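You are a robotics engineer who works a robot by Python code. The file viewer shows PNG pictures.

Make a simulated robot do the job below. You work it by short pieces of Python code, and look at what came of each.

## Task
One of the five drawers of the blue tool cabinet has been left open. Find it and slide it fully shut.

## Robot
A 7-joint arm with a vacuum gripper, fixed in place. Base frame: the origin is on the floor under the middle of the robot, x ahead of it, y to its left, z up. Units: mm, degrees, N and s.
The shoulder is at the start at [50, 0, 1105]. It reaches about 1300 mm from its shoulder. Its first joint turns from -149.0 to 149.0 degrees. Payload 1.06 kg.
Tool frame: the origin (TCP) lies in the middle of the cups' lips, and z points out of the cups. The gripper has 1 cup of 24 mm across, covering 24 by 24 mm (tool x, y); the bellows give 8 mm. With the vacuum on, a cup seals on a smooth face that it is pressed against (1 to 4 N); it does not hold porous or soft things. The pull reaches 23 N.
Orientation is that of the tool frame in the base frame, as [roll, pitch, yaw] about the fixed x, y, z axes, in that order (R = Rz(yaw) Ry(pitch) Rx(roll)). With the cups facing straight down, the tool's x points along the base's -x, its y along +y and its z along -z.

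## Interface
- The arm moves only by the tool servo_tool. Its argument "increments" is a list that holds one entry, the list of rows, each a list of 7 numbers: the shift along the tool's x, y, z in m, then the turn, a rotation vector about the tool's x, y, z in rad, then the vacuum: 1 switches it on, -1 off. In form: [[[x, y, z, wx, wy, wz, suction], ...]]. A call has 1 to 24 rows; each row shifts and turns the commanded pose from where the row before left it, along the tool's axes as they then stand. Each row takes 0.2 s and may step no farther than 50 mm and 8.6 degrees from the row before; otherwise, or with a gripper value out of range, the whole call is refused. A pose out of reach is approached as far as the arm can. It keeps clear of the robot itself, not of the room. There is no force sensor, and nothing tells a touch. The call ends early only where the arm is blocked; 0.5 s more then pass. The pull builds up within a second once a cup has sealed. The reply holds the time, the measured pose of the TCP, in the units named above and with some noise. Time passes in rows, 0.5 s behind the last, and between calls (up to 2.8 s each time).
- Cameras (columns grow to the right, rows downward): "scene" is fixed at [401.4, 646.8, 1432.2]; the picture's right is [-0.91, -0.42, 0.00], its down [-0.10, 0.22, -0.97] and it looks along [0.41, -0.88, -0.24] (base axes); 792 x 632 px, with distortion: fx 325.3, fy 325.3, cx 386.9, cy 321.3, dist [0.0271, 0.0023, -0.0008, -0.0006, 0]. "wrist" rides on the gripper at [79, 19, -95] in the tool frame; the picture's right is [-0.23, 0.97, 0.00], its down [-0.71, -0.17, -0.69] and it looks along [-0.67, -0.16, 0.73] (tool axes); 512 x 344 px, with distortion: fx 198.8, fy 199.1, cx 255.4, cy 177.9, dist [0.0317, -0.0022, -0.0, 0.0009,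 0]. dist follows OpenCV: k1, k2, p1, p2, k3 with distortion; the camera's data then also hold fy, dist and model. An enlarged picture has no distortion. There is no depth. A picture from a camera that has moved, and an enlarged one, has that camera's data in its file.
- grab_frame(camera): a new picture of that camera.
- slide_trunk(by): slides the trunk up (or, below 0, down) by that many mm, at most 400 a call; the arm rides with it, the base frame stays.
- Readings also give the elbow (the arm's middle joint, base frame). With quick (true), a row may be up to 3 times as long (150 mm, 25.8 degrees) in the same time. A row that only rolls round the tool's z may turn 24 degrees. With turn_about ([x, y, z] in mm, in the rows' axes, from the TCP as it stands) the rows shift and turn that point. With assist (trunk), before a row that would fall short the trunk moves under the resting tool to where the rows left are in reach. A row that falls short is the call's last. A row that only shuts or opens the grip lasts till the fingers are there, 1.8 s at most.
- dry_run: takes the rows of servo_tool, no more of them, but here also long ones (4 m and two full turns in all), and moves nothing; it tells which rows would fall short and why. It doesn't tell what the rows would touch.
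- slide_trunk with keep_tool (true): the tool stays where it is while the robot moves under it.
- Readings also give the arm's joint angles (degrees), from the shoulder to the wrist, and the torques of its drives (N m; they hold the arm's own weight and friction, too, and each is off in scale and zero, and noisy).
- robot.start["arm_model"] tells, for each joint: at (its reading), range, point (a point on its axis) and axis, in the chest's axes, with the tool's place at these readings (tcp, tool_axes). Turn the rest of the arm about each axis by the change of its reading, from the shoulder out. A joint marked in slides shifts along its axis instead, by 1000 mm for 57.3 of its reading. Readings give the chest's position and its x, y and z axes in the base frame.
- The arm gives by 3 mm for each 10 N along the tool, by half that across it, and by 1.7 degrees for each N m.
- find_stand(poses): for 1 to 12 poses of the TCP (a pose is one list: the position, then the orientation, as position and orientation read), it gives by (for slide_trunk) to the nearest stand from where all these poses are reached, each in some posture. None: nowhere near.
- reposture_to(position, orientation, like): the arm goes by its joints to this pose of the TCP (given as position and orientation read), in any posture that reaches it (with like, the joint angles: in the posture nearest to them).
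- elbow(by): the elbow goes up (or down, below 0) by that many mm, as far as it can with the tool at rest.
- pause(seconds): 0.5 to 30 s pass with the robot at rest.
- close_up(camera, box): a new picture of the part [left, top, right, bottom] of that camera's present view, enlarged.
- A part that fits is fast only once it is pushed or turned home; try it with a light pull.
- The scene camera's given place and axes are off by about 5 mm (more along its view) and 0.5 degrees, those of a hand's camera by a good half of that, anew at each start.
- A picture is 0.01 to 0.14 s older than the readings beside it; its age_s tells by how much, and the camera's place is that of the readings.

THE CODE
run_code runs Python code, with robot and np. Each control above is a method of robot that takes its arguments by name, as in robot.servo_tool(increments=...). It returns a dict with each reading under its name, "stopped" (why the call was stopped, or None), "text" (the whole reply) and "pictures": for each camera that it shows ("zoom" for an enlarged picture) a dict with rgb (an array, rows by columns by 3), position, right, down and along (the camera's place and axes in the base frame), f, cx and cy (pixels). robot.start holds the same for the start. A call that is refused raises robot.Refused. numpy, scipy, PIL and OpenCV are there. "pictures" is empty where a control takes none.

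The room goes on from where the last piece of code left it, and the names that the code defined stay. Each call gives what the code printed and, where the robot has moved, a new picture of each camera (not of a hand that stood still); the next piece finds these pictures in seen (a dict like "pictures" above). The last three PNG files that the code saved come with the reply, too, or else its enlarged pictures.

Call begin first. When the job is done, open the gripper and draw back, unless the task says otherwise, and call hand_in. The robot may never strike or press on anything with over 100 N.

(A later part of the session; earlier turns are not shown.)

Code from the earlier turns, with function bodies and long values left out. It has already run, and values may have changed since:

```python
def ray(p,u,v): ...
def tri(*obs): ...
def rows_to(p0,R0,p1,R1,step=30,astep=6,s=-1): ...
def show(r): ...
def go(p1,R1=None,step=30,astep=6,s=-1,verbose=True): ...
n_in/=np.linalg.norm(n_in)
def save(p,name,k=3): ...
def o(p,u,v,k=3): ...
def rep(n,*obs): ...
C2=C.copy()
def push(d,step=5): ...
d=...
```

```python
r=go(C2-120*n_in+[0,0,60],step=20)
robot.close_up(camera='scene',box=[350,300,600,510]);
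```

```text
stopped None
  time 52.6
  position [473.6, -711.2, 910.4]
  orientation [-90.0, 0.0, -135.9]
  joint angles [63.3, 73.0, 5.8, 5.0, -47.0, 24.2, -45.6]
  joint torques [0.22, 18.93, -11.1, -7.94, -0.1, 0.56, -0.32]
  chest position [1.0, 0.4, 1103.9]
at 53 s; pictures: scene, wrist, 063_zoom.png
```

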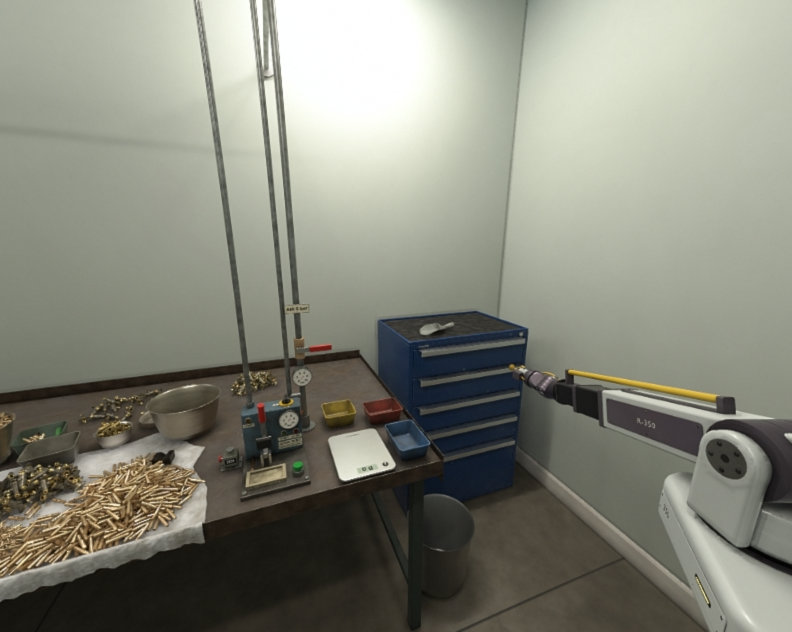

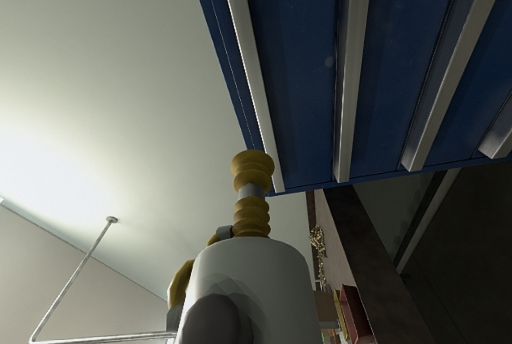

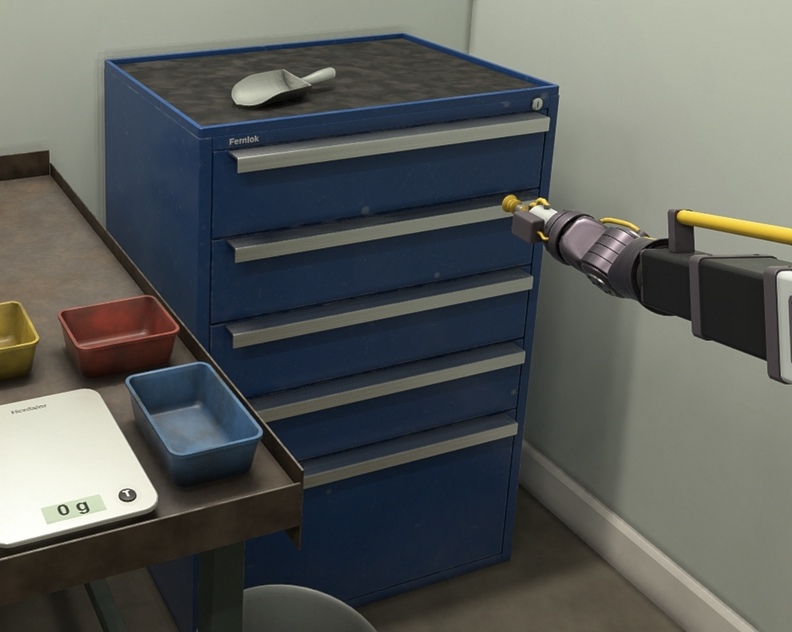

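Request:
hand_in()

```text
Handed in.
```

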